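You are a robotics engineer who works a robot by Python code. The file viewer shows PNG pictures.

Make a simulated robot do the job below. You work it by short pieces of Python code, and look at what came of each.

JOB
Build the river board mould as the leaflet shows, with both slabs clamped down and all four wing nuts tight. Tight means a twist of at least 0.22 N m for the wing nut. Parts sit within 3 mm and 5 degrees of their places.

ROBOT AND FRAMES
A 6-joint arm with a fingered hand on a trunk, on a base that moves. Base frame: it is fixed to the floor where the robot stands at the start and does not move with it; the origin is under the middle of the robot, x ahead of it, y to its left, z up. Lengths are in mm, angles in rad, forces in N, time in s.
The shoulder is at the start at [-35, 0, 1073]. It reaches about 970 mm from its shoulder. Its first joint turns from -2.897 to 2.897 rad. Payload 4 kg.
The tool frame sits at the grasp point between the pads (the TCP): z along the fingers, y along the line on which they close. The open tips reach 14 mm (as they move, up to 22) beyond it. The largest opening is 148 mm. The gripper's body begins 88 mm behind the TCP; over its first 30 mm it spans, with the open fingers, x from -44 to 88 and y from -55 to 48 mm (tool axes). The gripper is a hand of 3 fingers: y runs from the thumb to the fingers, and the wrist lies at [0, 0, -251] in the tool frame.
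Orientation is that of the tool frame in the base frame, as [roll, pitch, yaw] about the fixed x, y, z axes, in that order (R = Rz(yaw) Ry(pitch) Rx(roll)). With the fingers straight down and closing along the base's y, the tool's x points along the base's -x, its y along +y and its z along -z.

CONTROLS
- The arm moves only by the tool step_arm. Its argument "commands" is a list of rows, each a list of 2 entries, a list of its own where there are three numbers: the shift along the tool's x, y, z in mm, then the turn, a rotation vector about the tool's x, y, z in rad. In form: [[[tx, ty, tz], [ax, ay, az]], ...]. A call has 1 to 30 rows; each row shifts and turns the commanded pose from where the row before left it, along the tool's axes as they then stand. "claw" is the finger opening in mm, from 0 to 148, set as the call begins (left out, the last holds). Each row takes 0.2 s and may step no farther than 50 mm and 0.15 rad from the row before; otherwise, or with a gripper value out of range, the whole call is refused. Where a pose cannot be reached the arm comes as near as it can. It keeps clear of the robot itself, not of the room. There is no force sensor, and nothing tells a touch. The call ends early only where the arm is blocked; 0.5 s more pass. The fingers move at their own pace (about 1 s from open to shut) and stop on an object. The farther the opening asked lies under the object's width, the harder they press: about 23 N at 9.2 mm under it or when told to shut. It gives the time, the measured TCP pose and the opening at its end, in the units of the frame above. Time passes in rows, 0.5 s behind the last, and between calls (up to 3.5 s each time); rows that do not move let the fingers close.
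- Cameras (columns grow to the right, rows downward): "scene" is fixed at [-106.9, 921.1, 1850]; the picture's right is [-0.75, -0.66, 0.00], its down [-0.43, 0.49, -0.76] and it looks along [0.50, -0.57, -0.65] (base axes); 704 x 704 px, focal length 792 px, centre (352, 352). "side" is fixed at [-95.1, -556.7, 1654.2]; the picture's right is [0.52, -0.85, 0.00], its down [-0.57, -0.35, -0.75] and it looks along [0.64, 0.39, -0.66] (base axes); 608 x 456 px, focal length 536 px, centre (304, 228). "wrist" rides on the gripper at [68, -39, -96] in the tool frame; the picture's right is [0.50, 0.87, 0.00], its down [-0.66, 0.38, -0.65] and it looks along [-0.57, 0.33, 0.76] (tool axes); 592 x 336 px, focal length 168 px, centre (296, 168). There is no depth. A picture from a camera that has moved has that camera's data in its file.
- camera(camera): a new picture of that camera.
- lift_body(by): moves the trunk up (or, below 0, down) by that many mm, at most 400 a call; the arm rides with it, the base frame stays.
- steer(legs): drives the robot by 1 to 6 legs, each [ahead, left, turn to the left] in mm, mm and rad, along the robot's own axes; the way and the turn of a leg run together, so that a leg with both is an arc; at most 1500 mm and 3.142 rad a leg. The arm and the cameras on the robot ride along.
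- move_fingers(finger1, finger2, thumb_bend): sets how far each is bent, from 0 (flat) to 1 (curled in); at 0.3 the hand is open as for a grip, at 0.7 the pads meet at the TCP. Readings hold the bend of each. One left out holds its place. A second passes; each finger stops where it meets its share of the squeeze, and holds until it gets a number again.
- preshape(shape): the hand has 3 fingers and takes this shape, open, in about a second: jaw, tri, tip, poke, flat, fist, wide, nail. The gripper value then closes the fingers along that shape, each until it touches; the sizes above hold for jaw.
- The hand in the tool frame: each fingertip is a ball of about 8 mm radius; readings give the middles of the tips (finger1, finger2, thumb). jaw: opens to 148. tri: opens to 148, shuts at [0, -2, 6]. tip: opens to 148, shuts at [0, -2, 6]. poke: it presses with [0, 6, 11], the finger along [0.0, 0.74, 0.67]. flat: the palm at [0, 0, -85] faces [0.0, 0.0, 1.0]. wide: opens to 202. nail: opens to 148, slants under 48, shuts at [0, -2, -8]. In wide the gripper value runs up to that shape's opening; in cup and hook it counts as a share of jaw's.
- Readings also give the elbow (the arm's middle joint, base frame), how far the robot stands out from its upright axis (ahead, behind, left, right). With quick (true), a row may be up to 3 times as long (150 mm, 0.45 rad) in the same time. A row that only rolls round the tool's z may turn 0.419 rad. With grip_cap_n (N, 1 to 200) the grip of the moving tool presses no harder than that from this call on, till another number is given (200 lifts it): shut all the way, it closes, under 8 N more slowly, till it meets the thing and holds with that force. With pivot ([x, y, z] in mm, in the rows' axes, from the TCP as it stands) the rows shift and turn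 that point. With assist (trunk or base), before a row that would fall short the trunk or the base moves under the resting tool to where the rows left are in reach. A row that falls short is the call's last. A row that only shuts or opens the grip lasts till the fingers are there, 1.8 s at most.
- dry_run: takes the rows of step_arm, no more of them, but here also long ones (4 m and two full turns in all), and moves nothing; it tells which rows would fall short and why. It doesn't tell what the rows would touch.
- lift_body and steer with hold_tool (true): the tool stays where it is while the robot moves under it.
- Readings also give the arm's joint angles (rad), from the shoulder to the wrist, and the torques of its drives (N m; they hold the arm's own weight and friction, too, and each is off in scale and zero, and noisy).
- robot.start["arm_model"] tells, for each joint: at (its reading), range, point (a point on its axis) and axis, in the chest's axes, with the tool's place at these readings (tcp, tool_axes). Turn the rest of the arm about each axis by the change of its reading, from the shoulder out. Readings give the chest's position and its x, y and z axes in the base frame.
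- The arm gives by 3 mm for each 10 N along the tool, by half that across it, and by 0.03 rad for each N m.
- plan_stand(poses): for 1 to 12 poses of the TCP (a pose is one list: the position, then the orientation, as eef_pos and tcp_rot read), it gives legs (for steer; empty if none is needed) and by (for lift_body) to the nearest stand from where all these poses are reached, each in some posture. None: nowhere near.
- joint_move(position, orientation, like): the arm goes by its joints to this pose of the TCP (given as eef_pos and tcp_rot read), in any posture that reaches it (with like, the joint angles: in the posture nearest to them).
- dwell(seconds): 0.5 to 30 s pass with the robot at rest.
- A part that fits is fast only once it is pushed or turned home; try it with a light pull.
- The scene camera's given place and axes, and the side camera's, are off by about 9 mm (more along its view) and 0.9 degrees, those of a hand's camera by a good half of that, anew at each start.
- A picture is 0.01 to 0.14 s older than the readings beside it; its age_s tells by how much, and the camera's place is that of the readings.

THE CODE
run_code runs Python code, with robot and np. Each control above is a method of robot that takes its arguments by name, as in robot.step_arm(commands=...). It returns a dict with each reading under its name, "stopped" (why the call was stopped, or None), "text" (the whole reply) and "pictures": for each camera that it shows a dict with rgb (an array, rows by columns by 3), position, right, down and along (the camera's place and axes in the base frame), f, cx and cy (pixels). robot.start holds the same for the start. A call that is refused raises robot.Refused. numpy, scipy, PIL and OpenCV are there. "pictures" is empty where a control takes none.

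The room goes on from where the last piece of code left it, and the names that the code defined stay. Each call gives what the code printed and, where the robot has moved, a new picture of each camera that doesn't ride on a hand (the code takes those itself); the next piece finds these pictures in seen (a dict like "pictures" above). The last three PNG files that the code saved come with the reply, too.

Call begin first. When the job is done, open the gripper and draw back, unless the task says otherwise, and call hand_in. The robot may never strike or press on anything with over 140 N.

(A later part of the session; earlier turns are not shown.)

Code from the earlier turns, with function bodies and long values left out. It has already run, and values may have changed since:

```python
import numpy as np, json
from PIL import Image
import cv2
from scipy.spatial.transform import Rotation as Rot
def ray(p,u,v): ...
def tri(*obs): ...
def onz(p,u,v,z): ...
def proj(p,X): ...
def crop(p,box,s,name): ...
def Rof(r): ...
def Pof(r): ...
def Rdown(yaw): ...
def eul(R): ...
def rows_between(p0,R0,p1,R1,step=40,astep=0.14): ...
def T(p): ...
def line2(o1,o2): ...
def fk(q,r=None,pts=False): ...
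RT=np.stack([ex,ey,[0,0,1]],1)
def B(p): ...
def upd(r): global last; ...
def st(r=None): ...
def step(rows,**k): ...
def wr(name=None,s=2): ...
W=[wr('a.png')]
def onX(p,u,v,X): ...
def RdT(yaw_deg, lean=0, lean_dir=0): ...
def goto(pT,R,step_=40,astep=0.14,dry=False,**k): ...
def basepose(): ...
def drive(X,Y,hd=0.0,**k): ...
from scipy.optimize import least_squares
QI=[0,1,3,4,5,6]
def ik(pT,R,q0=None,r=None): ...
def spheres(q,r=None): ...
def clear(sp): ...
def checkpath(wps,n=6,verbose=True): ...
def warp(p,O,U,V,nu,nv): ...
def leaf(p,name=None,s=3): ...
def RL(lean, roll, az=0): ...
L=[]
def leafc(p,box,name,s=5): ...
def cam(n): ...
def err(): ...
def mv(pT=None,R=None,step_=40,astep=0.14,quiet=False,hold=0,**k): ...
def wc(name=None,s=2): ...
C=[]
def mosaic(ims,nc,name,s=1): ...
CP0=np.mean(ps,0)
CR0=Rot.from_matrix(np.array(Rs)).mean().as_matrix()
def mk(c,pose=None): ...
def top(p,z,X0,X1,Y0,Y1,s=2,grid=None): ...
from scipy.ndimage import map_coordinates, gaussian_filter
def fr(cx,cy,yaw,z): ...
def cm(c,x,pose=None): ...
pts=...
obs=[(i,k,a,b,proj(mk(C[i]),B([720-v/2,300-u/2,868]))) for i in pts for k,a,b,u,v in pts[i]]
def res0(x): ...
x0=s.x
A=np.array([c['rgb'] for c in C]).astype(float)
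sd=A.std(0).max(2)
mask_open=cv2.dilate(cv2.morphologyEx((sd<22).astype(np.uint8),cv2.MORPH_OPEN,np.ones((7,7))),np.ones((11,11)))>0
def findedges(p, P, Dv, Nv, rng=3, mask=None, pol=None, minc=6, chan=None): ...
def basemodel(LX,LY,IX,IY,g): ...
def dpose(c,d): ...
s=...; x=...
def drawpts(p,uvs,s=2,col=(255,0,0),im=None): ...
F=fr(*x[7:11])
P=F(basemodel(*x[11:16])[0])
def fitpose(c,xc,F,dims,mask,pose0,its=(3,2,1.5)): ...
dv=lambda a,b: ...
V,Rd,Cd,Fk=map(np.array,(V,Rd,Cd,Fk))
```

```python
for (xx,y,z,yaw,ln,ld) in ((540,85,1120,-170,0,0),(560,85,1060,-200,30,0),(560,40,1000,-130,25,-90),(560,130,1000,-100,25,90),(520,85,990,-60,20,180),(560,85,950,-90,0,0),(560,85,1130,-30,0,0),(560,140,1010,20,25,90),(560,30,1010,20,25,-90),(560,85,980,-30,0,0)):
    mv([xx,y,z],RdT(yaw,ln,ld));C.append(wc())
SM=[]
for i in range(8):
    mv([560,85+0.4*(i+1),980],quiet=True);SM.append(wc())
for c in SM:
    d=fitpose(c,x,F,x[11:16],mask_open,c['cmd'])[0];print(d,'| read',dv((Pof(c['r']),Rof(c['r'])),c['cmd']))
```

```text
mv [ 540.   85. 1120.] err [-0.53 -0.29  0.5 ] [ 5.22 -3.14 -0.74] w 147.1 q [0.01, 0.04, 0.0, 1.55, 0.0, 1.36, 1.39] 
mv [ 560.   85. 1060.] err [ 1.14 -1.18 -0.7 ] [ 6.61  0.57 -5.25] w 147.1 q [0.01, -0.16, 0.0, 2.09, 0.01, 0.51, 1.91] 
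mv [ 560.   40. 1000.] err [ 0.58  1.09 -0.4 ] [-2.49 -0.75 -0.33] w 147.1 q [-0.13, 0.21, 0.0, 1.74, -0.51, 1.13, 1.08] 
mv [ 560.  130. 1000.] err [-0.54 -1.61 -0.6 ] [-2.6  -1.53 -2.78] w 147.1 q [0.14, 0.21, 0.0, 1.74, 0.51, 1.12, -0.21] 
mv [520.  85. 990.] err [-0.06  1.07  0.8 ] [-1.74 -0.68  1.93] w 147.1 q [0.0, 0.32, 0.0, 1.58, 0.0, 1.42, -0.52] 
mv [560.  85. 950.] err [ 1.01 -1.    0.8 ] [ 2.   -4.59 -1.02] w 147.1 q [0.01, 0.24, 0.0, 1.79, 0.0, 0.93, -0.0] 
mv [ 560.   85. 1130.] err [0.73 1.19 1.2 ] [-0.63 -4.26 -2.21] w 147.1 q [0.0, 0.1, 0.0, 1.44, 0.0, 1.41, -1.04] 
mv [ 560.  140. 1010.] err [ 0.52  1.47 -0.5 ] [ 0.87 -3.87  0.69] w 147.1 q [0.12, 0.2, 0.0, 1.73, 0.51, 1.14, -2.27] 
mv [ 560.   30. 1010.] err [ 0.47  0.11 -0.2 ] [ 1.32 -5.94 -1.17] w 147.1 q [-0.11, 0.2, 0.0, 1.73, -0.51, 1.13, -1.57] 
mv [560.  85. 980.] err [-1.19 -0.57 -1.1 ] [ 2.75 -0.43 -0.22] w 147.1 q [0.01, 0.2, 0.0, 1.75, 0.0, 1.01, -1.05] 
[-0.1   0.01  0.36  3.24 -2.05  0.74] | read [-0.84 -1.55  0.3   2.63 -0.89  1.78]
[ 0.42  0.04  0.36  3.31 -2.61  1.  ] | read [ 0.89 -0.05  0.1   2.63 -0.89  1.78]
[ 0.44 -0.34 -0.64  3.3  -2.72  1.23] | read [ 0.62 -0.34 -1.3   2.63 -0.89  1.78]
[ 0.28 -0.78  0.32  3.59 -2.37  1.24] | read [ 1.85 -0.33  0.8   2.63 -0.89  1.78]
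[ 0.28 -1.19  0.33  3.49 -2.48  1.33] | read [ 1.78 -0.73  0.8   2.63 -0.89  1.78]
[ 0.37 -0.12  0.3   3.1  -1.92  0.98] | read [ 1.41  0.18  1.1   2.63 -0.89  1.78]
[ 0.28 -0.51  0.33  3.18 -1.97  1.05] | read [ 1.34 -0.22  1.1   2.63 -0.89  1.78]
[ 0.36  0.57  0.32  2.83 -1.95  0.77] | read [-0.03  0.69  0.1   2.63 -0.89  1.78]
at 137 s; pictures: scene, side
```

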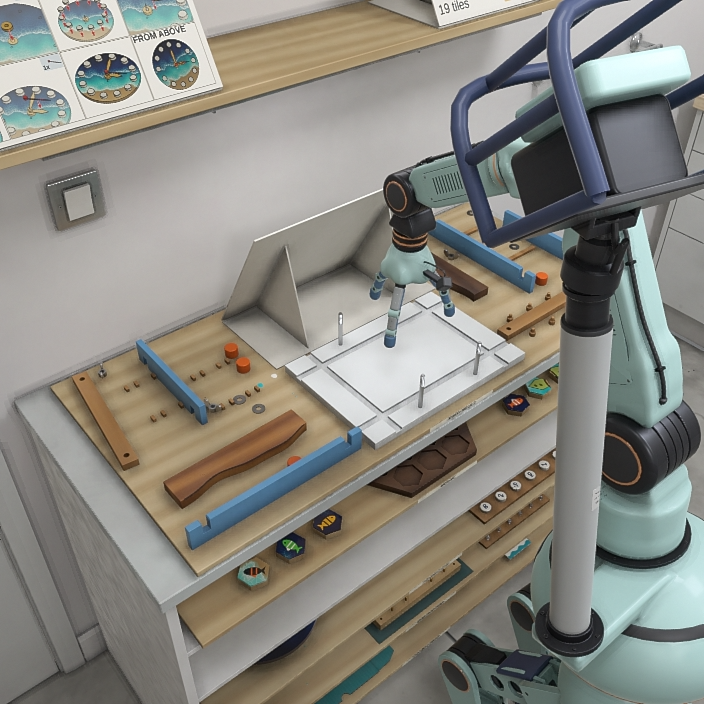

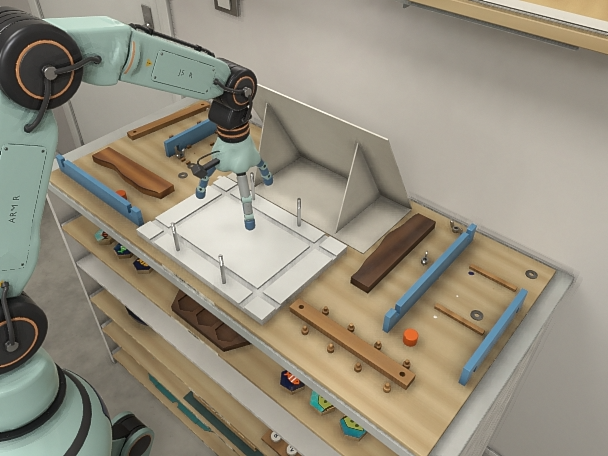

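```python
def meas(c):
    Rc=Rot.from_matrix(np.stack([c['right'],c['down'],c['along']],1)@CR0.T).as_matrix()
    p2=c['position']-Rc@CP0;p1=Pof(c['r'])
    return (p1+p2)/2,Rot.from_matrix([Rc,Rof(c['r'])]).mean().as_matrix()
for c in C+SM: c['m']=meas(c)
def dpose(c,d): return (c['m'][0]+d[:3],Rot.from_rotvec(d[3:]/1000).as_matrix()@c['m'][1])
x=np.r_[x[:16],np.zeros(6*len(C))]
for it,rng in enumerate((3,2,1.5)):
    F=fr(*x[7:11]);P,Dv,Nv=basemodel(*x[11:16]);E=[]
    for i,c in enumerate(C):
        E.append(findedges(cm(c,x,dpose(c,x[16+6*i:22+6*i])),F(P),F(Dv)-F([0,0,0]),F(Nv)-F([0,0,0]),rng,mask_open,pol=-1))
    def res1(x):
        F=fr(*x[7:11]);P=F(basemodel(*x[11:16])[0]);out=[]
        for i,c in enumerate(C):
            idx,uv,n=E[i];out.append(np.sum((proj(cm(c,x,dpose(c,x[16+6*i:22+6*i])),P[idx])-uv)*n,1)/0.2)
        return np.r_[np.concatenate(out),x[:3]/8,x[3:6]/15,x[6]/0.05,(x[16:].reshape(-1,6)/[.4,.4,.4,1,1,1]).ravel()]
    s=least_squares(res1,x,x_scale='jac',loss='soft_l1');x=s.x
    print(x[:16],x[9],np.median(abs(s.fun))*0.2)
print(x[16:].reshape(-1,6).std(0));print('sigma',np.sqrt(np.diag(np.linalg.inv(s.jac.T@s.jac)))[:16])
XC=x[:7].copy();MF=x[7:11].copy();DIM=x[11:16].copy();F=fr(*MF)
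for c in C[-6:]+SM:
    d,ps=fitpose(c,XC,F,DIM,mask_open,c['m']);print('cmd',c['cmd'][0],'vis',ps[0],np.round(np.degrees(eul(ps[1])),2),np.round(np.degrees(eul(c['cmd'][1])),2))
```

```text
[  8.82  -0.96  -4.27   3.17   4.02   3.61   0.02 549.45  86.21   0.01
 878.06 129.59 189.54  79.01 128.86  13.51] 0.012585044784537173 0.06572551194030479
[  8.84  -0.94  -4.26   2.99   4.35   2.98   0.02 549.51  86.23   0.01
 878.13 129.57 189.49  78.99 128.82  13.51] 0.013313292109778167 0.06510408327990495
[  8.85  -0.95  -4.29   2.98   4.35   3.01   0.02 549.51  86.23   0.01
 878.16 129.58 189.5   79.   128.83  13.51] 0.01328041189439948 0.06477978669889427
[0.33 0.33 0.34 0.82 0.82 0.77]
sigma [0.2  0.19 0.53 0.35 0.84 1.05 0.05 0.13 0.12 0.   0.77 0.3  0.44 0.19
 0.3  0.04]
cmd [526.87  -5.66 990.  ] vis [526.34  -5.32 989.4 ] [-162.5    -9.83  108.62] [-162.5    -9.85  108.58]
cmd [566.28 -12.54 950.  ] vis [566.26 -13.16 950.23] [179.8   -0.1   80.05] [180.    0.   80.1]
cmd [ 566.28  -12.54 1130.  ] vis [ 566.27  -12.37 1130.78] [179.94   0.24 140.06] [180.    0.  140.1]
cmd [ 575.73   41.64 1010.  ] vis [ 576.63   40.74 1009.07] [ 156.18    8.49 -171.62] [ 156.34    8.31 -171.64]
cmd [ 556.82  -66.72 1010.  ] vis [ 556.85  -66.66 1010.34] [-156.26   -8.04 -171.66] [-156.34   -8.31 -171.64]
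cmd [566.28 -12.54 980.  ] vis [565.01 -13.2  979.52] [179.82   0.15 139.96] [180.    0.  140.1]
cmd [566.34 -12.15 980.  ] vis [565.6  -12.65 980.15] [179.8    0.06 140.15] [180.    0.  140.1]
cmd [566.41 -11.75 980.  ] vis [566.19 -12.22 980.15] [179.78   0.08 140.17] [180.    0.  140.1]
cmd [566.48 -11.36 980.  ] vis [566.28 -12.2  979.14] [179.77   0.08 140.18] [180.    0.  140.1]
cmd [566.55 -10.97 980.  ] vis [566.19 -12.25 980.11] [179.77   0.06 140.18] [180.    0.  140.1]
cmd [566.62 -10.57 980.  ] vis [566.26 -12.26 980.12] [179.77   0.07 140.18] [180.    0.  140.1]
cmd [566.69 -10.18 980.  ] vis [566.39 -10.79 980.09] [179.81   0.06 140.16] [180.    0.  140.1]
cmd [566.76  -9.78 980.  ] vis [566.37 -10.79 980.12] [179.8    0.06 140.17] [180.    0.  140.1]
cmd [566.83  -9.39 980.  ] vis [566.5   -9.31 980.11] [179.82   0.07 140.15] [180.    0.  140.1]
at 137 s; pictures: none, as the robot has not moved
```

```python
for c in SM: print(c['r']['joint angles'])
Q=np.array([c['r']['joint angles'] for c in C+L+W])[:,QI]
for j in range(6):
    st_=np.arange(0.0022,0.0045,0.000001);sc=np.abs(np.exp(2j*np.pi*Q[:,j][None]/st_[:,None]).mean(1));k=sc.argmax();print(j,st_[k],sc[k])
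def res2(y):
    xx=np.r_[y[:11],130+y[11],190+y[11],86-y[12]/2,136-y[12]/2,y[12],y[13:]];return res1(xx)
s=least_squares(res2,np.r_[x[:11],0,13.5,x[16:]],x_scale='jac',loss='soft_l1');y=s.x;print(y[:13],y[9],np.median(abs(s.fun))*0.2)
XC=y[:7].copy();MF=y[7:11].copy();DIM=np.array([130+y[11],190+y[11],86-y[12]/2,136-y[12]/2,y[12]]);F=fr(*MF)
CP=CP0+XC[:3];CR=CR0@Rot.from_rotvec(XC[3:6]/1000).as_matrix();CF=167.6+XC[6]
for c in C+SM: c['v']=fitpose(c,XC,F,DIM,mask_open,c['m'])[1]
# fingertips overlay with the calibrated camera
tc=lambda rgb: dict(rgb=rgb,position=CP,right=CR[:,0],down=CR[:,1],along=CR[:,2],f=CF,cx=296.,cy=168.)
def ballpts(c,r=8):
    c=np.array(c,float);d=c-CP;d/=np.linalg.norm(d);a=np.cross(d,[0,0,1.]);a/=np.linalg.norm(a);b=np.cross(d,a)
    t=np.linspace(0,2*np.pi,24,endpoint=False)[:,None];return c+r*(np.cos(t)*a+np.sin(t)*b)
p=tc(C[5]['rgb']);tips=[[71,41,6],[-71,41,6],[0,-82,6]]
im=drawpts(p,np.vstack([proj(p,ballpts(t)) for t in tips]),4);Image.fromarray(im[300:1100,500:1850]).save('a.png')
```

```text
[0.009, 0.199, 0.0, 1.749, 0.005, 1.012, -1.054]
[0.007, 0.201, 0.0, 1.747, 0.005, 1.012, -1.052]
[0.007, 0.202, 0.0, 1.749, 0.005, 1.009, -1.052]
[0.007, 0.201, 0.0, 1.747, 0.005, 1.012, -1.052]
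[0.007, 0.201, 0.0, 1.747, 0.005, 1.012, -1.052]
[0.003, 0.201, 0.0, 1.747, 0.003, 1.012, -1.049]
[0.003, 0.201, 0.0, 1.747, 0.003, 1.012, -1.049]
[0.0, 0.201, 0.0, 1.749, 0.003, 1.012, -1.045]
0 0.002341000000000019 0.592067299533682
1 0.002245000000000006 0.4000363891944799
2 0.002341000000000019 0.5621484212285566
3 0.002341000000000019 0.5526832739407508
4 0.002342000000000019 0.5710562127096138
5 0.002342000000000019 0.4437547621141006
[  9.04  -1.08  -4.37   2.97   4.3    3.05   0.03 549.52  86.22   0.01
 877.49   0.01  13.55] 0.013214484462401793 0.06487267794069541
at 137 s; pictures: a.png
```

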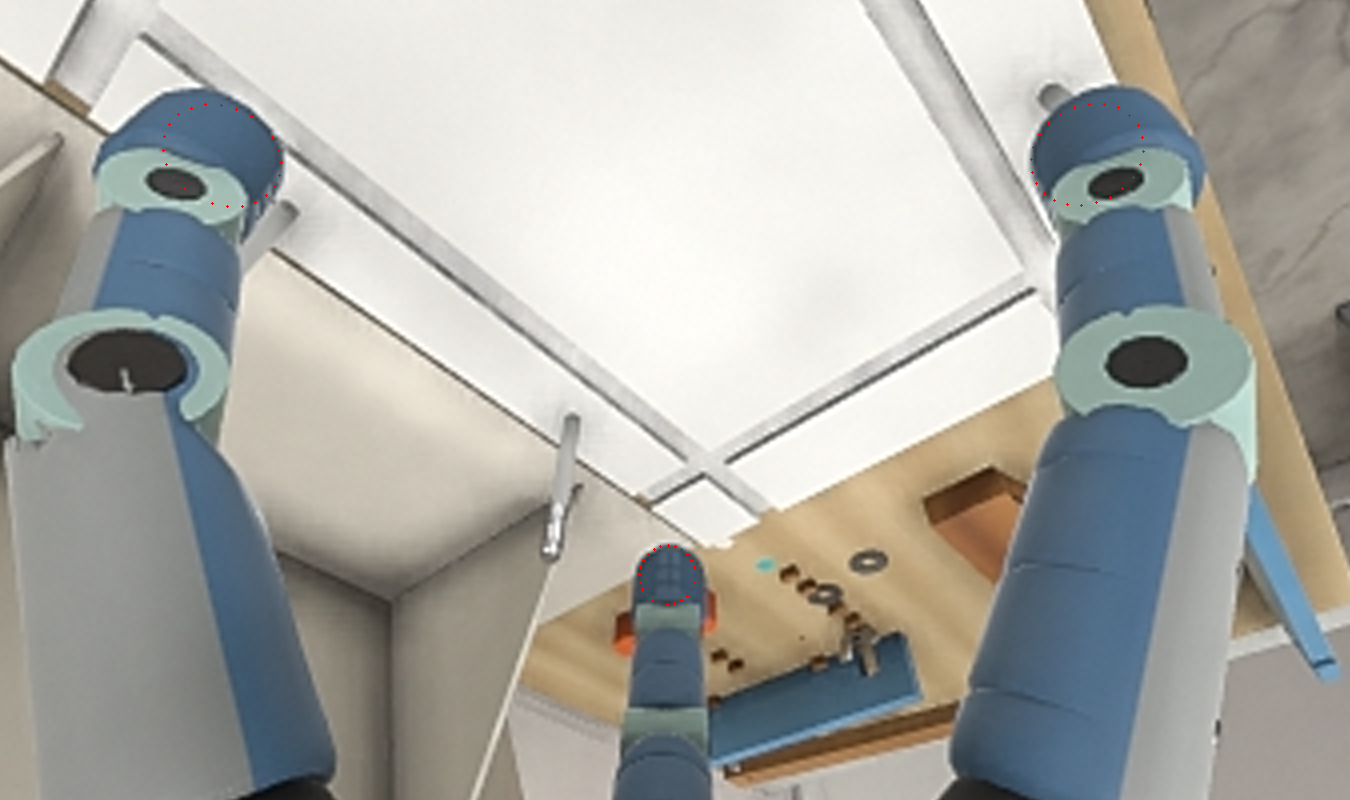

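```python
def setframe():
    global F,RM,OM
    F=fr(*MF);OM=F([0,0,0]);RM=np.stack([F(e)-OM for e in np.eye(3)],1)
setframe()
def Fi(p): return (np.array(p,float)-OM)@RM
def vc(c): return mk(c,c.get('v') or c.get('m') or meas(c))
def plane(p,O,U,V,w,h,s):  # mould-frame plane view, centred on O
    O,U,V=np.array(O,float),np.array(U,float),np.array(V,float)
    return warp(p,F(O-U*w/2-V*h/2),RM@U/s,RM@V/s,int(w*s),int(h*s))
def studview(p,sx,sy,z=40,s=6,w=30,h=100):
    d=Fi(p['position'])-[sx,sy,0];d[2]=0;d/=np.linalg.norm(d);U=np.cross([0,0,1.],d)
    im=plane(p,[sx,sy,z],U,[0,0,-1],w,h,s).copy()
    for k in (-4,4): im[::3,int((w/2+k)*s)]=(255,0,0)
    for zz in range(int(np.ceil((z-h/2)/10)*10),int(z+h/2),10):
        v=int((z+h/2-zz)*s)
        if 0<=v<im.shape[0]: im[v,:20]=(255,0,0);cv2.putText(im,str(zz),(0,v-2),0,0.4,(255,0,0),1)
    return im
def visible(p,P,mask):
    uv=proj(p,P);ok=((P-p['position'])@p['along']>20)&(uv[:,0]>3)&(uv[:,0]<589)&(uv[:,1]>3)&(uv[:,1]<333)
    return ok.all() and not mask[uv[:,1].astype(int),uv[:,0].astype(int)].any()
ims=[]
for a,b in ((1,1),(1,-1),(-1,1),(-1,-1)):
    got=[]
    for i,c in enumerate(C):
        p=vc(c);P=F([[113*a,72*b,z] for z in (0,20,40,60,75)])
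        if visible(p,P,mask_open): got.append((np.linalg.norm((p['position']-P[0])[:2])/np.linalg.norm(p['position']-P[2])**2,i))
    got=sorted(got)[::-1][:4];print(a,b,[g[1] for g in got])
    ims+=[studview(vc(C[i]),113*a,72*b) for _,i in got]
mosaic(ims,8,'a.png')
```

```text
1 1 [18, 20, 3, 5]
1 -1 [16, 18, 20, 8]
-1 1 [9, 2, 19, 10]
-1 -1 [8, 9, 7, 4]
at 137 s; pictures: a.png
```

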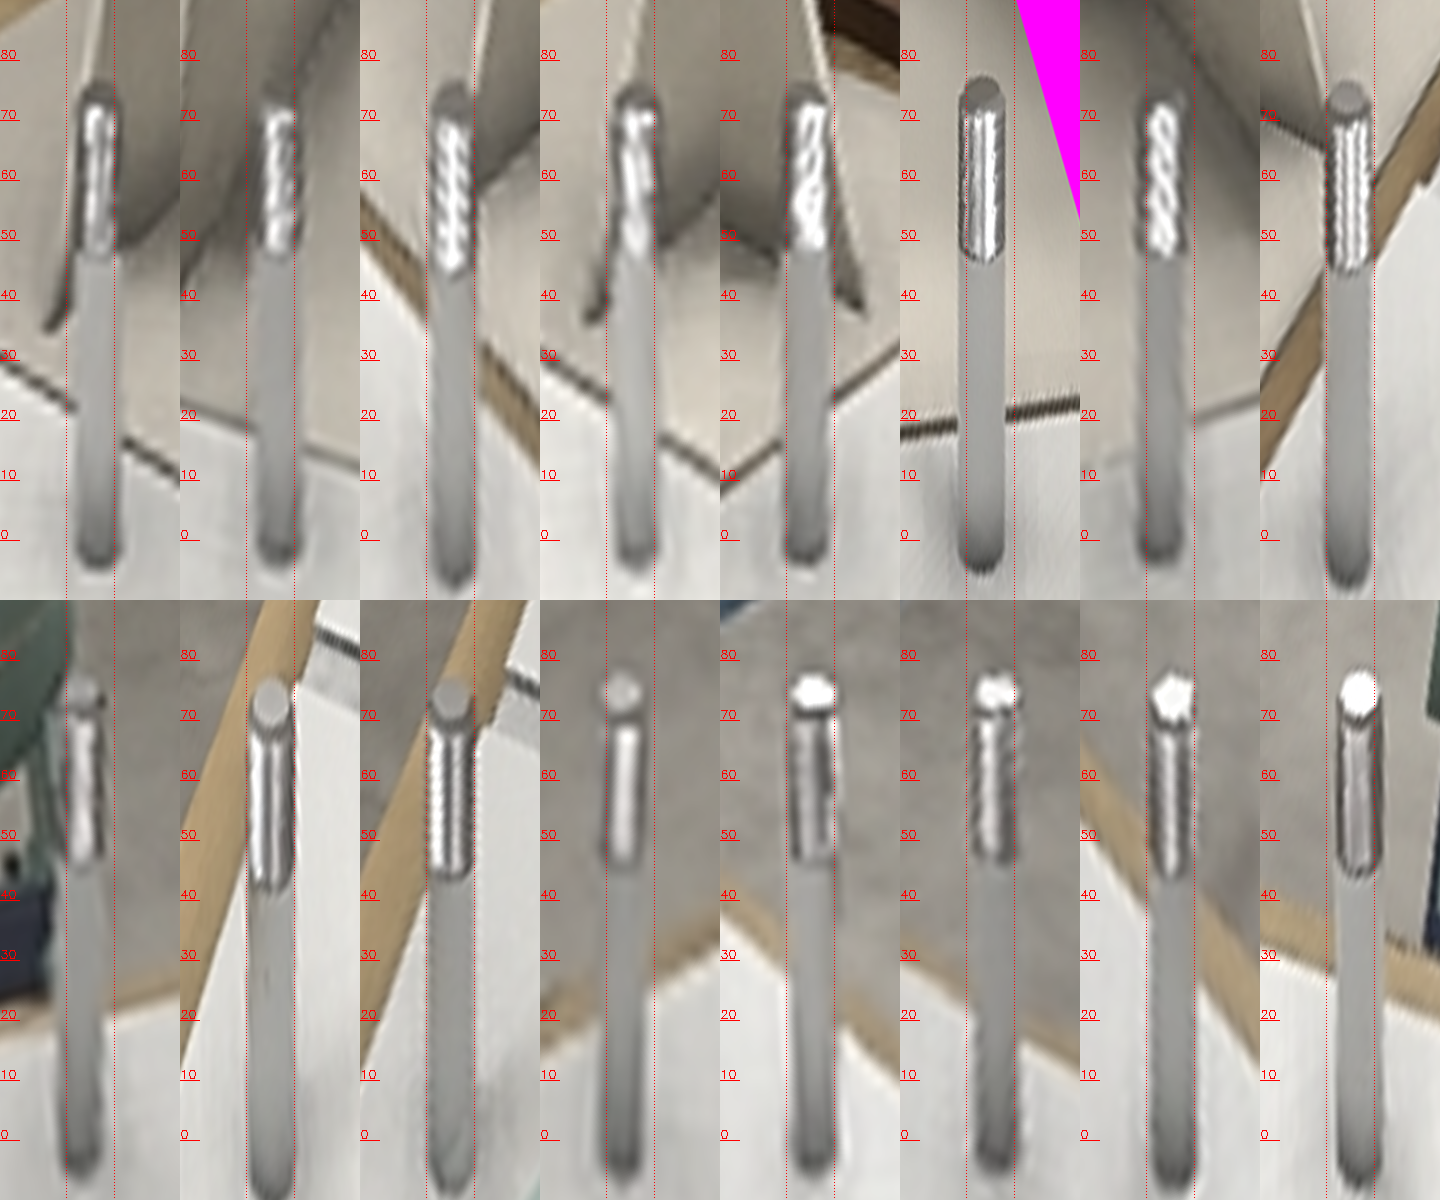

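```python
def fitcyl(views,sx,sy,zs,r=4,mask=None,pol=None,fitr=True):
    v=np.array([sx,sy,r],float)
    def pts(p,v):
        d=Fi(p['position'])-[v[0],v[1],0];d[2]=0;d/=np.linalg.norm(d);U=np.cross([0,0,1.],d)
        P=np.array([[v[0],v[1],z]+s*v[2]*U for s in(-1,1) for z in zs]);N=np.array([s*U for s in(-1,1) for z in zs])
        return F(P),N@RM.T
    for rng in (2.5,1.5):
        E=[]
        for p in views:
            P,N=pts(p,v);E.append(findedges(p,P,np.tile([0,0,1.],(len(P),1)),N,rng,mask,pol=pol))
        f=lambda v:np.concatenate([np.sum((proj(p,pts(p,v)[0][i])-uv)*n,1)/0.2 for p,(i,uv,n) in zip(views,E)]+[[0 if fitr else (v[2]-r)*50]])
        s=least_squares(f,v,loss='soft_l1');v=s.x
    return v,len(s.fun),np.median(abs(s.fun))*.2
views=[vc(c) for c in C]
for a,b in ((1,1),(1,-1),(-1,1),(-1,-1)): print(fitcyl(views,113*a,70*b,np.arange(5,40,3),mask=mask_open,pol=1))
# survey to the left
mv([560,85,1060],RdT(-30))
V1=[]
for (xx,y,z,yaw,ln,ld) in ((540,330,1050,0,0,0),(520,450,1040,-30,0,0),(640,470,1060,-30,20,180),(600,480,1060,-100,0,0)):
    checkpath([([xx,y,z],RdT(yaw,ln,ld))])
```

```text
(array([112.29,  70.09,   3.93]), 192, np.float64(0.11658258888958191))
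(array([112.43, -70.29,   3.92]), 259, np.float64(0.13972642747264266))
(array([-111.98,   70.1 ,    3.91]), 154, np.float64(0.05087096635208815))
(array([-111.98,  -70.02,    3.94]), 178, np.float64(0.0754883088184242))
mv [ 560.   85. 1060.] err [0.19 0.79 1.  ] [ 1.75 -2.16  1.79] w 147.1 q [0.01, 0.13, 0.0, 1.61, 0.0, 1.22, -1.05] 
[ 540.  330. 1050.] err 0.0 {'card': (125, 'hand-90'), 'wall': (326, 'hand-251'), 'shelf': (97, 'hand-251')} [-0.52, 0.26, 0.0, 1.47, -0.09, 1.25, -1.02] cam [ 472.  291. 1146.]
[ 520.  450. 1040.] err 0.0 {'card': (128, 'hand-90'), 'wall': (329, 'hand-251'), 'shelf': (101, 'hand-251')} [-0.74, 0.43, 0.0, 1.27, -0.12, 1.31, -0.28] cam [ 441.61  450.23 1136.  ]
[ 640.  470. 1060.] err 59.7 {'card': (60, 'hand-90'), 'wall': (204, 'hand-251'), 'shelf': (12, 'hand-251')} [-0.56, 0.98, 0.0, 0.21, 0.11, 1.97, -0.43] cam [ 599.17  470.23 1177.02]
[ 600.  480. 1060.] err 0.0 {'card': (102, 'hand-90'), 'wall': (282, 'hand-251'), 'shelf': (57, 'hand-251')} [-0.69, 0.75, 0.0, 0.62, -0.11, 1.63, 0.85] cam [ 573.4   553.74 1156.  ]
at 138 s; pictures: scene, side
```

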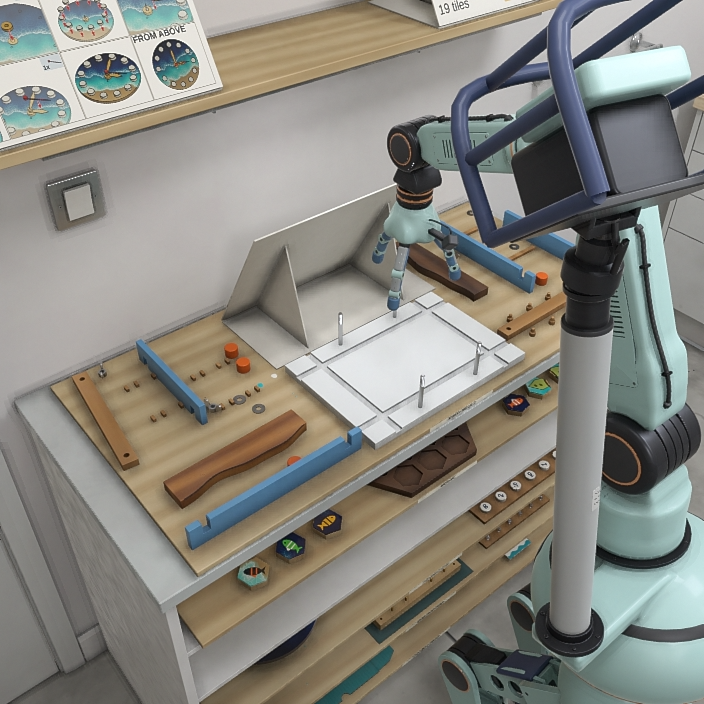

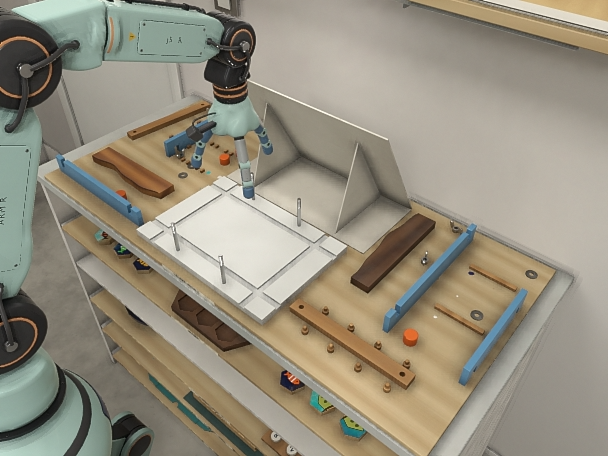

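```python
def snap(name=None):
    c=wc(name);c['m']=meas(c);return c
mv([540,330,1040],RdT(-10));V1.append(snap())
mv([530,450,1030],RdT(-30));V1.append(snap())
mv([560,470,1030],RdT(-100));V1.append(snap())
checkpath([([560,450,1060],RL(20,30,20)),([660,480,1060],RL(45,0,30)),([720,500,1060],RL(50,0,35))])
mosaic([c['rgb'] for c in V1],2,'a.png',1.5)
```

```text
mv [ 540.  330. 1040.] err [-2.35  1.27  0.5 ] [-6.03 -1.97 -3.29] w 147.1 q [-0.53, 0.27, 0.0, 1.49, -0.1, 1.23, -0.83] 
mv [ 530.  450. 1030.] err [-2.06 -0.85  0.2 ] [-6.48 -2.02 -5.23] w 147.1 q [-0.73, 0.46, 0.0, 1.25, -0.13, 1.31, -0.28] 
mv [ 560.  470. 1030.] err [0.53 0.07 0.9 ] [-6.01  0.46  0.52] w 147.1 q [-0.71, 0.58, 0.0, 1.03, -0.12, 1.4, 0.91] 
[ 560.  450. 1060.] err 0.0 {'card': (191, 'hand-90'), 'wall': (328, 'hand-90'), 'shelf': (113, 'hand-251')} [-0.75, 0.29, 0.0, 1.49, -0.31, 0.93, 2.1] cam [ 575.85  497.27 1173.47]
[ 660.  480. 1060.] err 0.0 {'card': (148, 'hand-90'), 'wall': (260, 'hand-25'), 'shelf': (154, 'cam')} [-0.65, 0.33, 0.0, 1.57, -0.51, 0.35, 2.6] cam [ 649.33  473.58 1183.31]
[ 720.  500. 1060.] err 0.0 {'card': (125, 'hand-120'), 'wall': (201, 'hand-25'), 'shelf': (143, 'hand-251')} [-0.59, 0.46, 0.0, 1.39, -0.16, 0.27, 2.16] cam [ 701.16  486.54 1181.76]
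at 143 s; pictures: scene, side, a.png
```

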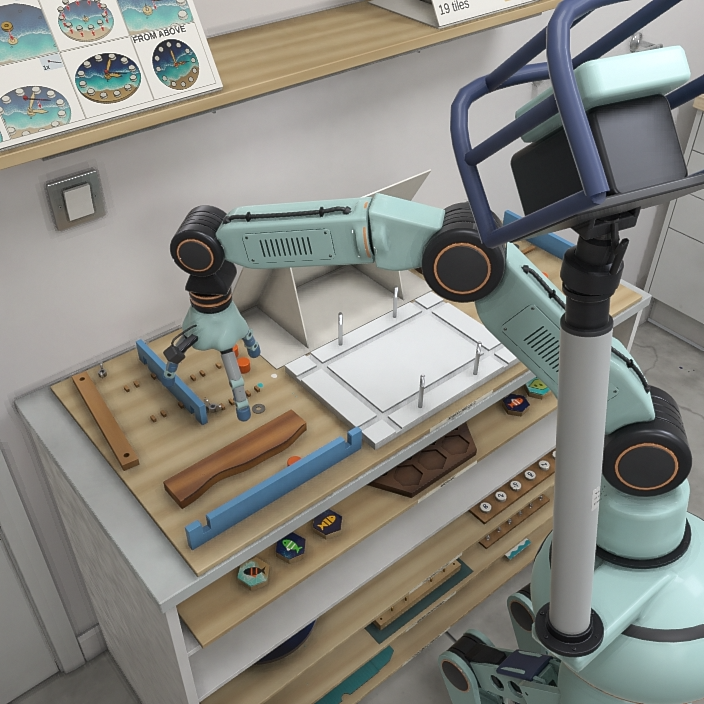

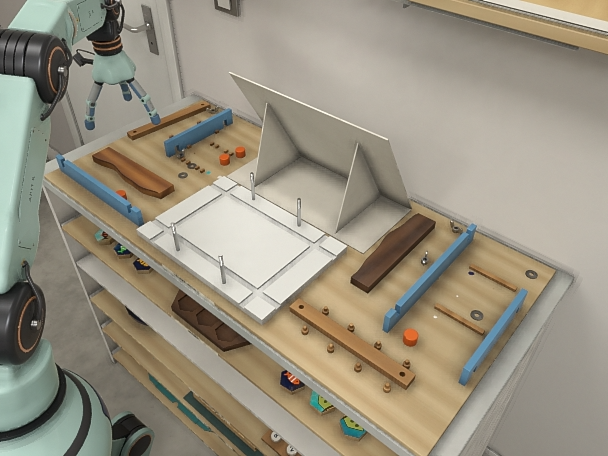

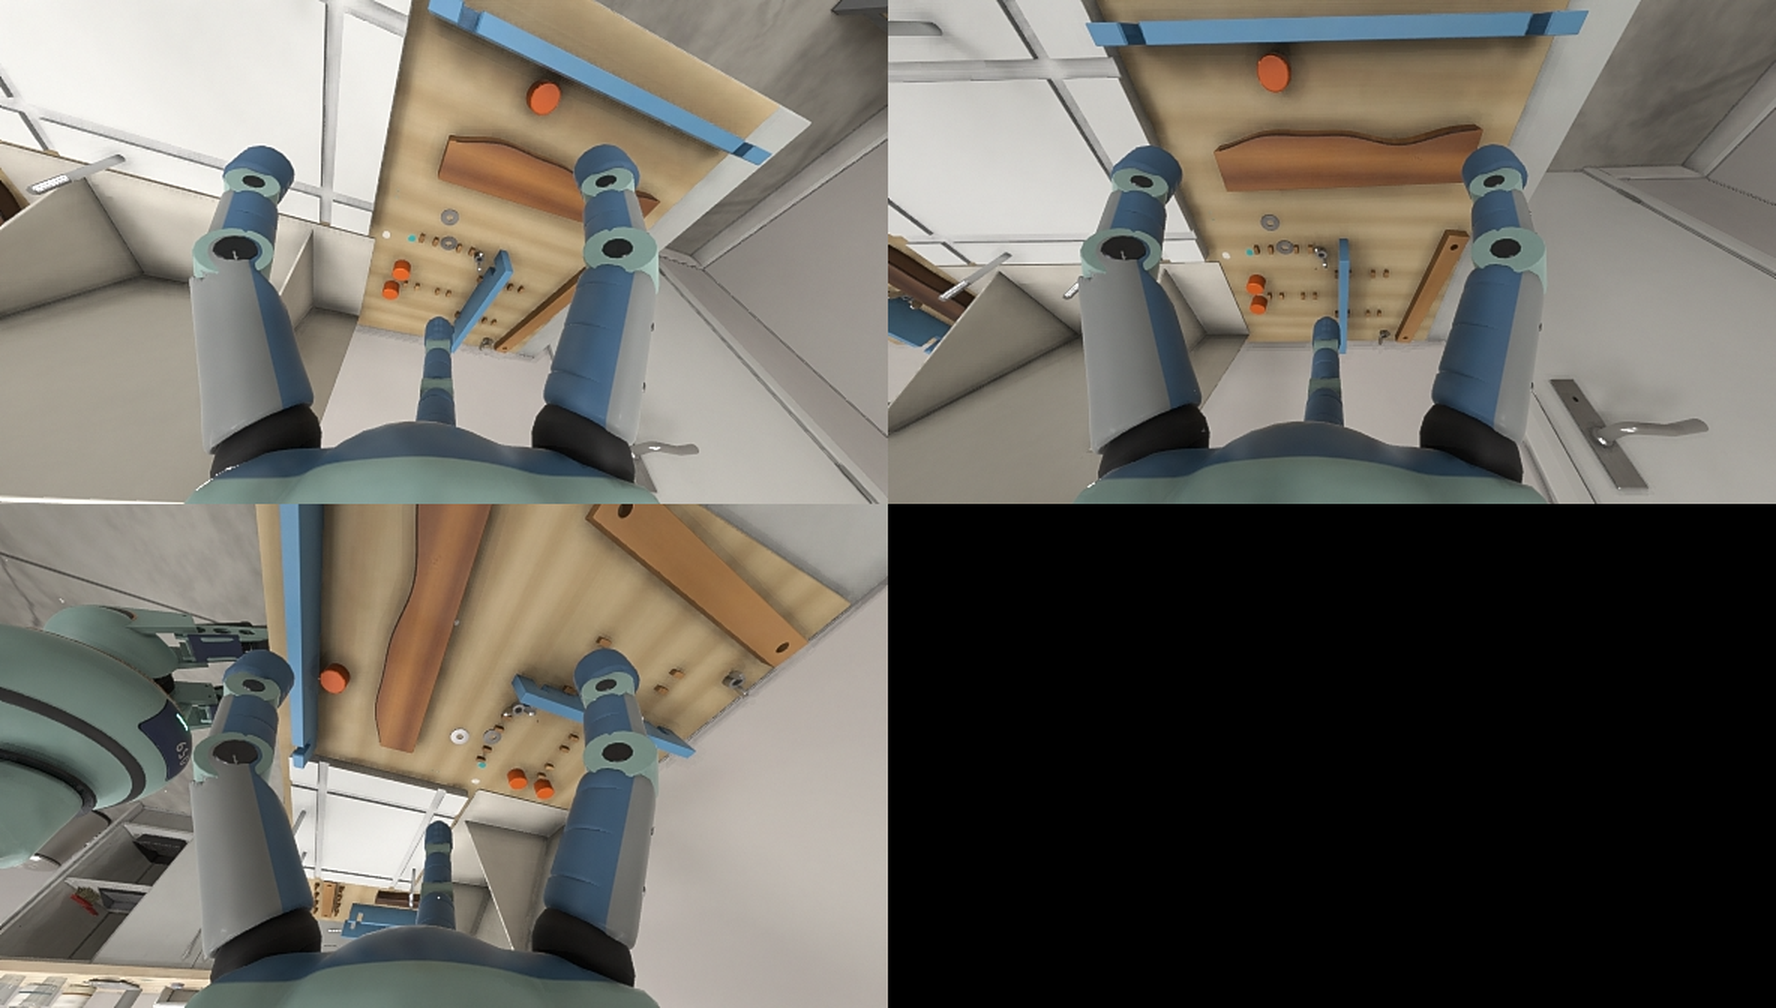

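```python
mv([560,450,1060],RL(20,30,20))
mv([660,480,1040],RL(42,0,30));V1.append(snap())
mv([740,490,1020],RL(45,0,35));V1.append(snap('b.png'))
Image.fromarray(top(vc(V1[-1]),860,560,960,270,720,3,50)).save('a.png')
```

```text
mv [ 560.  450. 1060.] err [ 1.76 -0.33  0.  ] [ 4.51 -2.55 -3.05] w 147.1 q [-0.75, 0.29, 0.0, 1.49, -0.31, 0.92, 2.1] 
mv [ 660.  480. 1040.] err [ 1.62 -0.51  0.4 ] [-1.14  0.25 -1.15] w 147.1 q [-0.65, 0.37, 0.0, 1.54, -0.44, 0.39, 2.53] 
mv [ 740.  490. 1020.] err [ 1.36 -0.96  0.4 ] [ 0.52 -2.99 -2.79] w 147.1 q [-0.55, 0.56, 0.0, 1.28, -0.06, 0.36, 2.04]
at 147 s; pictures: scene, side, b.png, a.png
```

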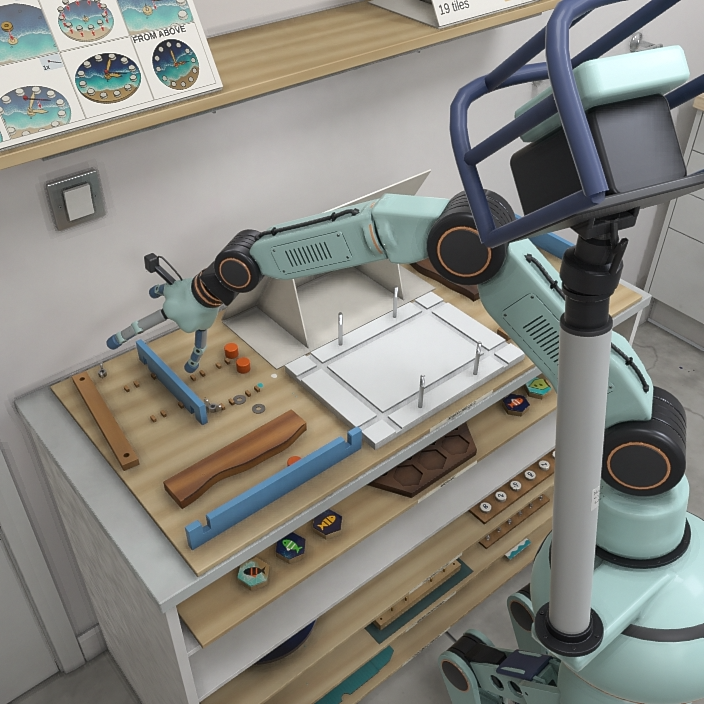

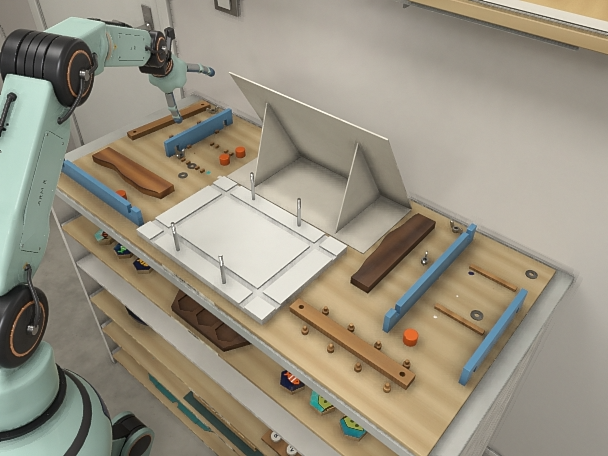

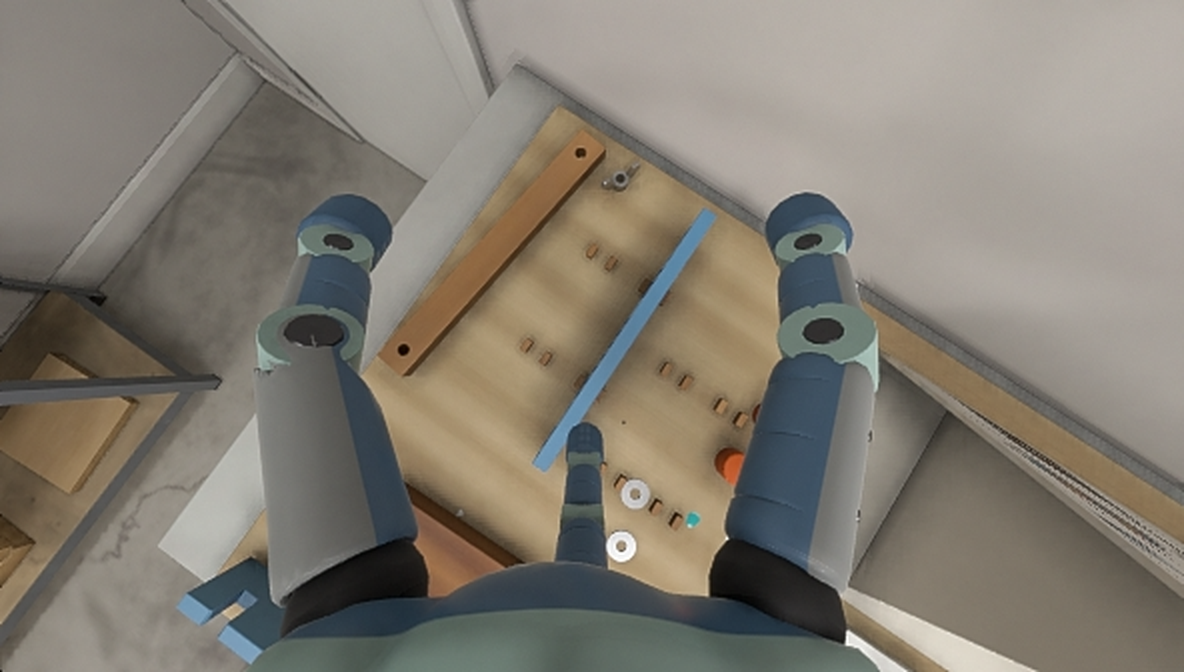

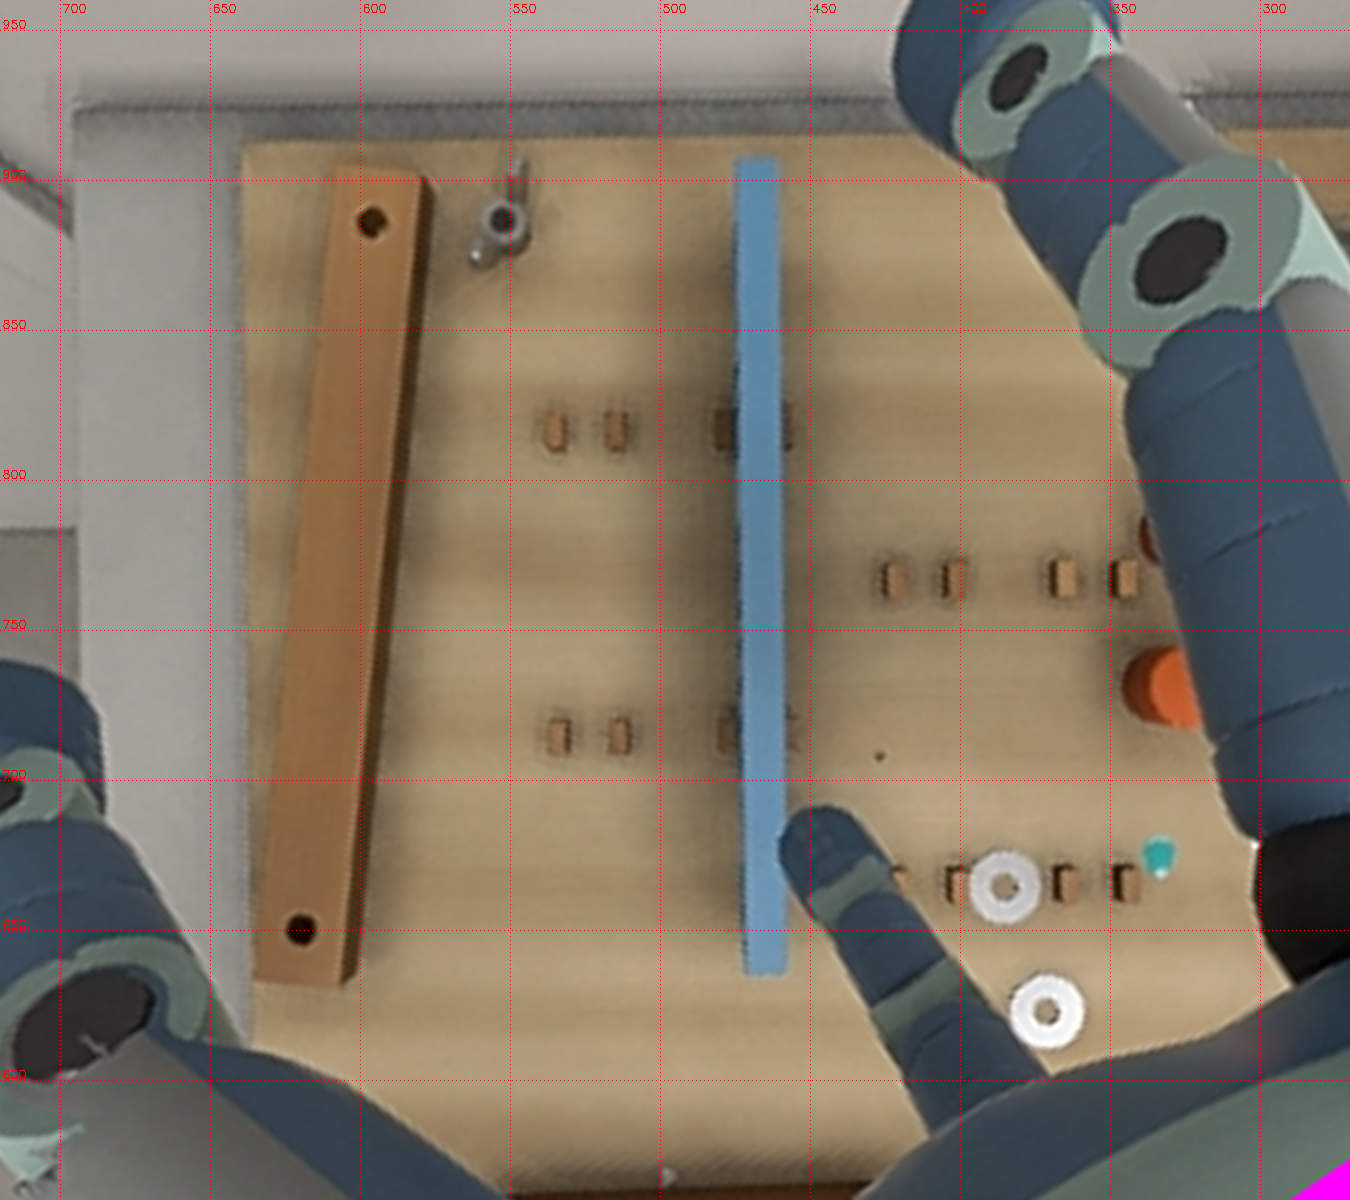

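```python
v=[vc(c) for c in V1]
k=1/1.5
def t3(*o):
    X,e=tri(*o);return T(X),e
print('washer',t3((v[0],450*k,217*k),(v[1],(1270-888)*k,222*k),(v[2],460*k,(736-504)*k),(v[4],622/2,547/2)))
print('cyan',t3((v[0],412*k,238*k),(v[1],(1250-888)*k,253*k),(v[2],482*k,(765-504)*k),(v[4],693/2,520/2)))
print('pad top',t3((v[0],544.5*k,97*k),(v[1],(1273-888)*k,72*k),(v[2],333*k,(678-504)*k)))
print('slab c1',t3((v[0],440*k,177*k),(v[1],(1227-888)*k,191*k),(v[2],414*k,(753-504)*k)))
print('slab c2',t3((v[0],450*k,139*k),(v[1],(1215-888)*k,152*k),(v[2],380*k,(745-504)*k)))
mosaic([top(v[i],879,400,620,260,660,3,50) for i in (1,2)],1,'a.png')
```

```text
washer (array([622.93, 372.48, 861.18]), [1.2, 0.5, 0.7, 1.7])
cyan (array([674.33, 335.13, 861.08]), [1.4, 1.1, 0.2, 1.2])
pad top (array([463.62, 405.32, 874.9 ]), [0.1, 1.4, 1.4])
slab c1 (array([569.12, 339.45, 879.8 ]), [2.6, 1.0, 2.1])
slab c2 (array([527.03, 337.09, 878.99]), [1.1, 1.4, 0.5])
at 147 s; pictures: a.png
```

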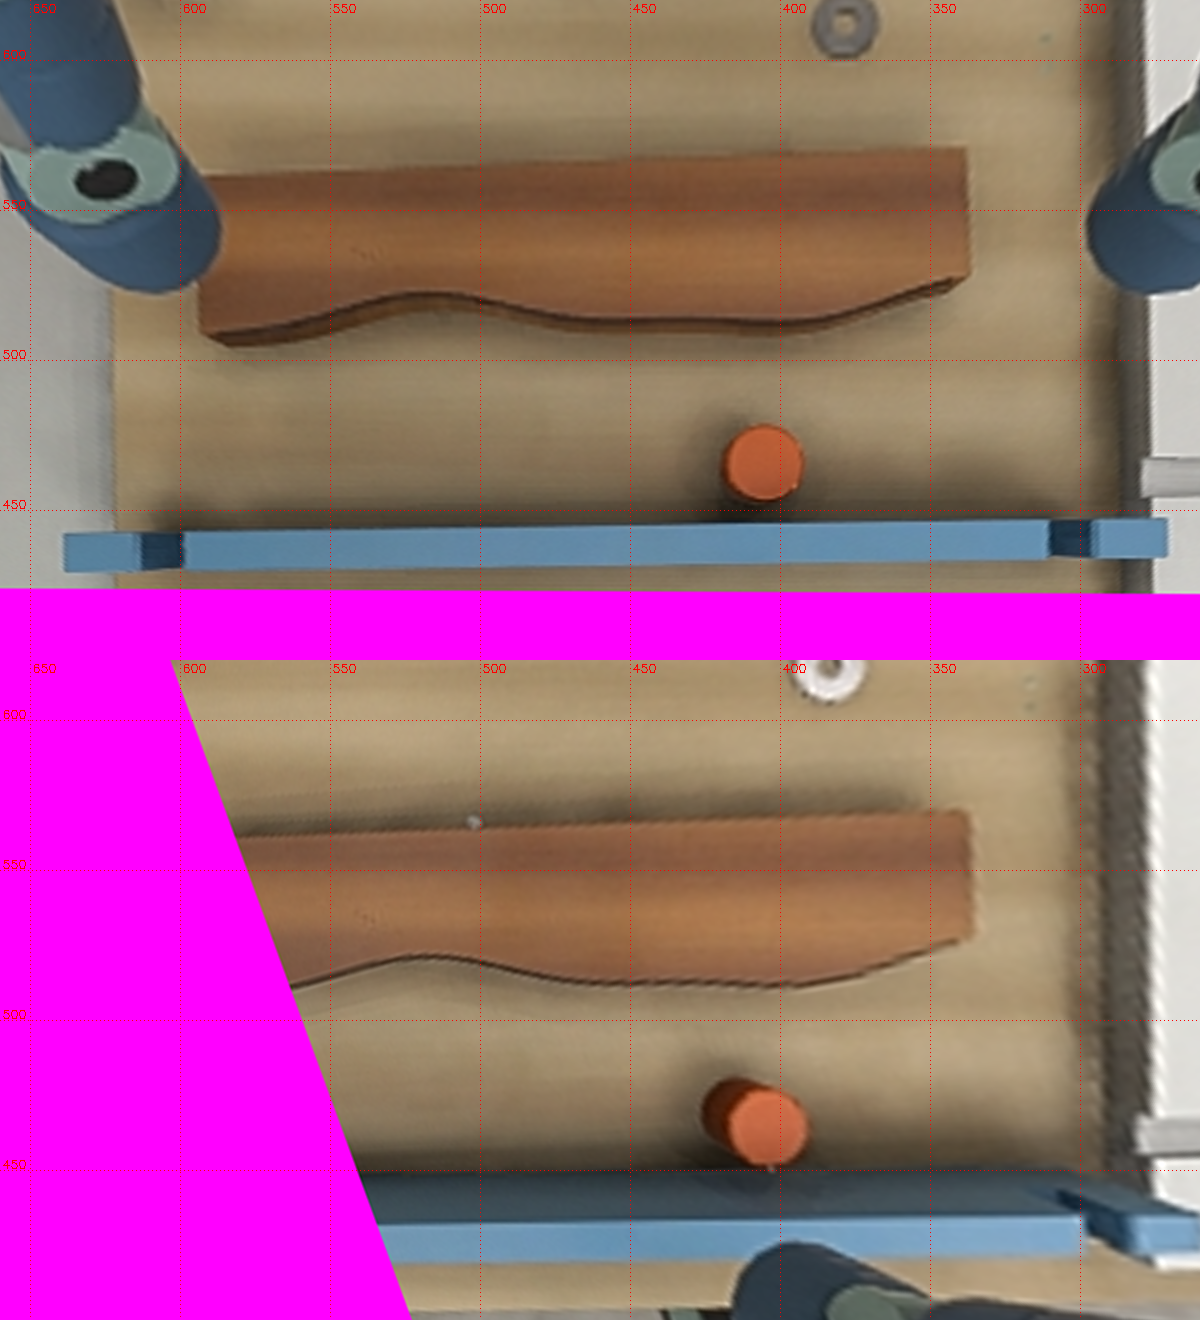

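```python
p=tc(None)
def onx(u,v,x0=8):
    o,d=ray(p,u,v);X=o+d*(x0-o[0])/d[0];return np.array([-X[1],X[2]])
cr=lambda u,v:(146+u/1.5,60+v/1.5)
for n,tip,a,b in (('148',(82,6),(170,121),(160,165.5)),('40',(28,6),cr(147,135),cr(62,160)),('0',(8,6),cr(187,150),cr(120,171)),('n34',(25,-8),cr(125,126),cr(46,159)),('n10',(13,-8),cr(156,140),cr(74,161))):
    for x0 in (7,8.5):
        A_,B_=onx(*a,x0),onx(*b,x0+0.5);print(n,x0,A_,B_,'distal',np.linalg.norm(A_-tip).round(1),'mid',np.linalg.norm(A_-B_).round(1))
print('base',onx(178,295,8))
```

```text
148 7 [ 78.94 -13.95] [ 66.83 -45.5 ] distal 20.2 mid 33.8
148 8.5 [ 78.09 -15.84] [ 66.23 -46.71] distal 22.2 mid 33.1
40 7 [ 37.37 -11.87] [ 57.95 -41.06] distal 20.2 mid 35.7
40 8.5 [ 37.42 -13.8 ] [ 57.55 -42.37] distal 21.9 mid 34.9
0 7 [ 18.85 -10.48] [ 41.18 -37.09] distal 19.7 mid 34.7
0 8.5 [ 19.3  -12.44] [ 41.15 -38.48] distal 21.6 mid 34.0
n34 7 [ 46.74 -12.11] [ 61.65 -42.77] distal 22.1 mid 34.1
n34 8.5 [ 46.58 -14.03] [ 61.17 -44.04] distal 22.4 mid 33.4
n10 7 [ 33.19 -12.63] [ 54.97 -39.8 ] distal 20.7 mid 34.8
n10 8.5 [ 33.32 -14.54] [ 54.64 -41.14] distal 21.3 mid 34.1
base [ 39.31 -88.11]
at 147 s; pictures: none, as the robot has not moved
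```

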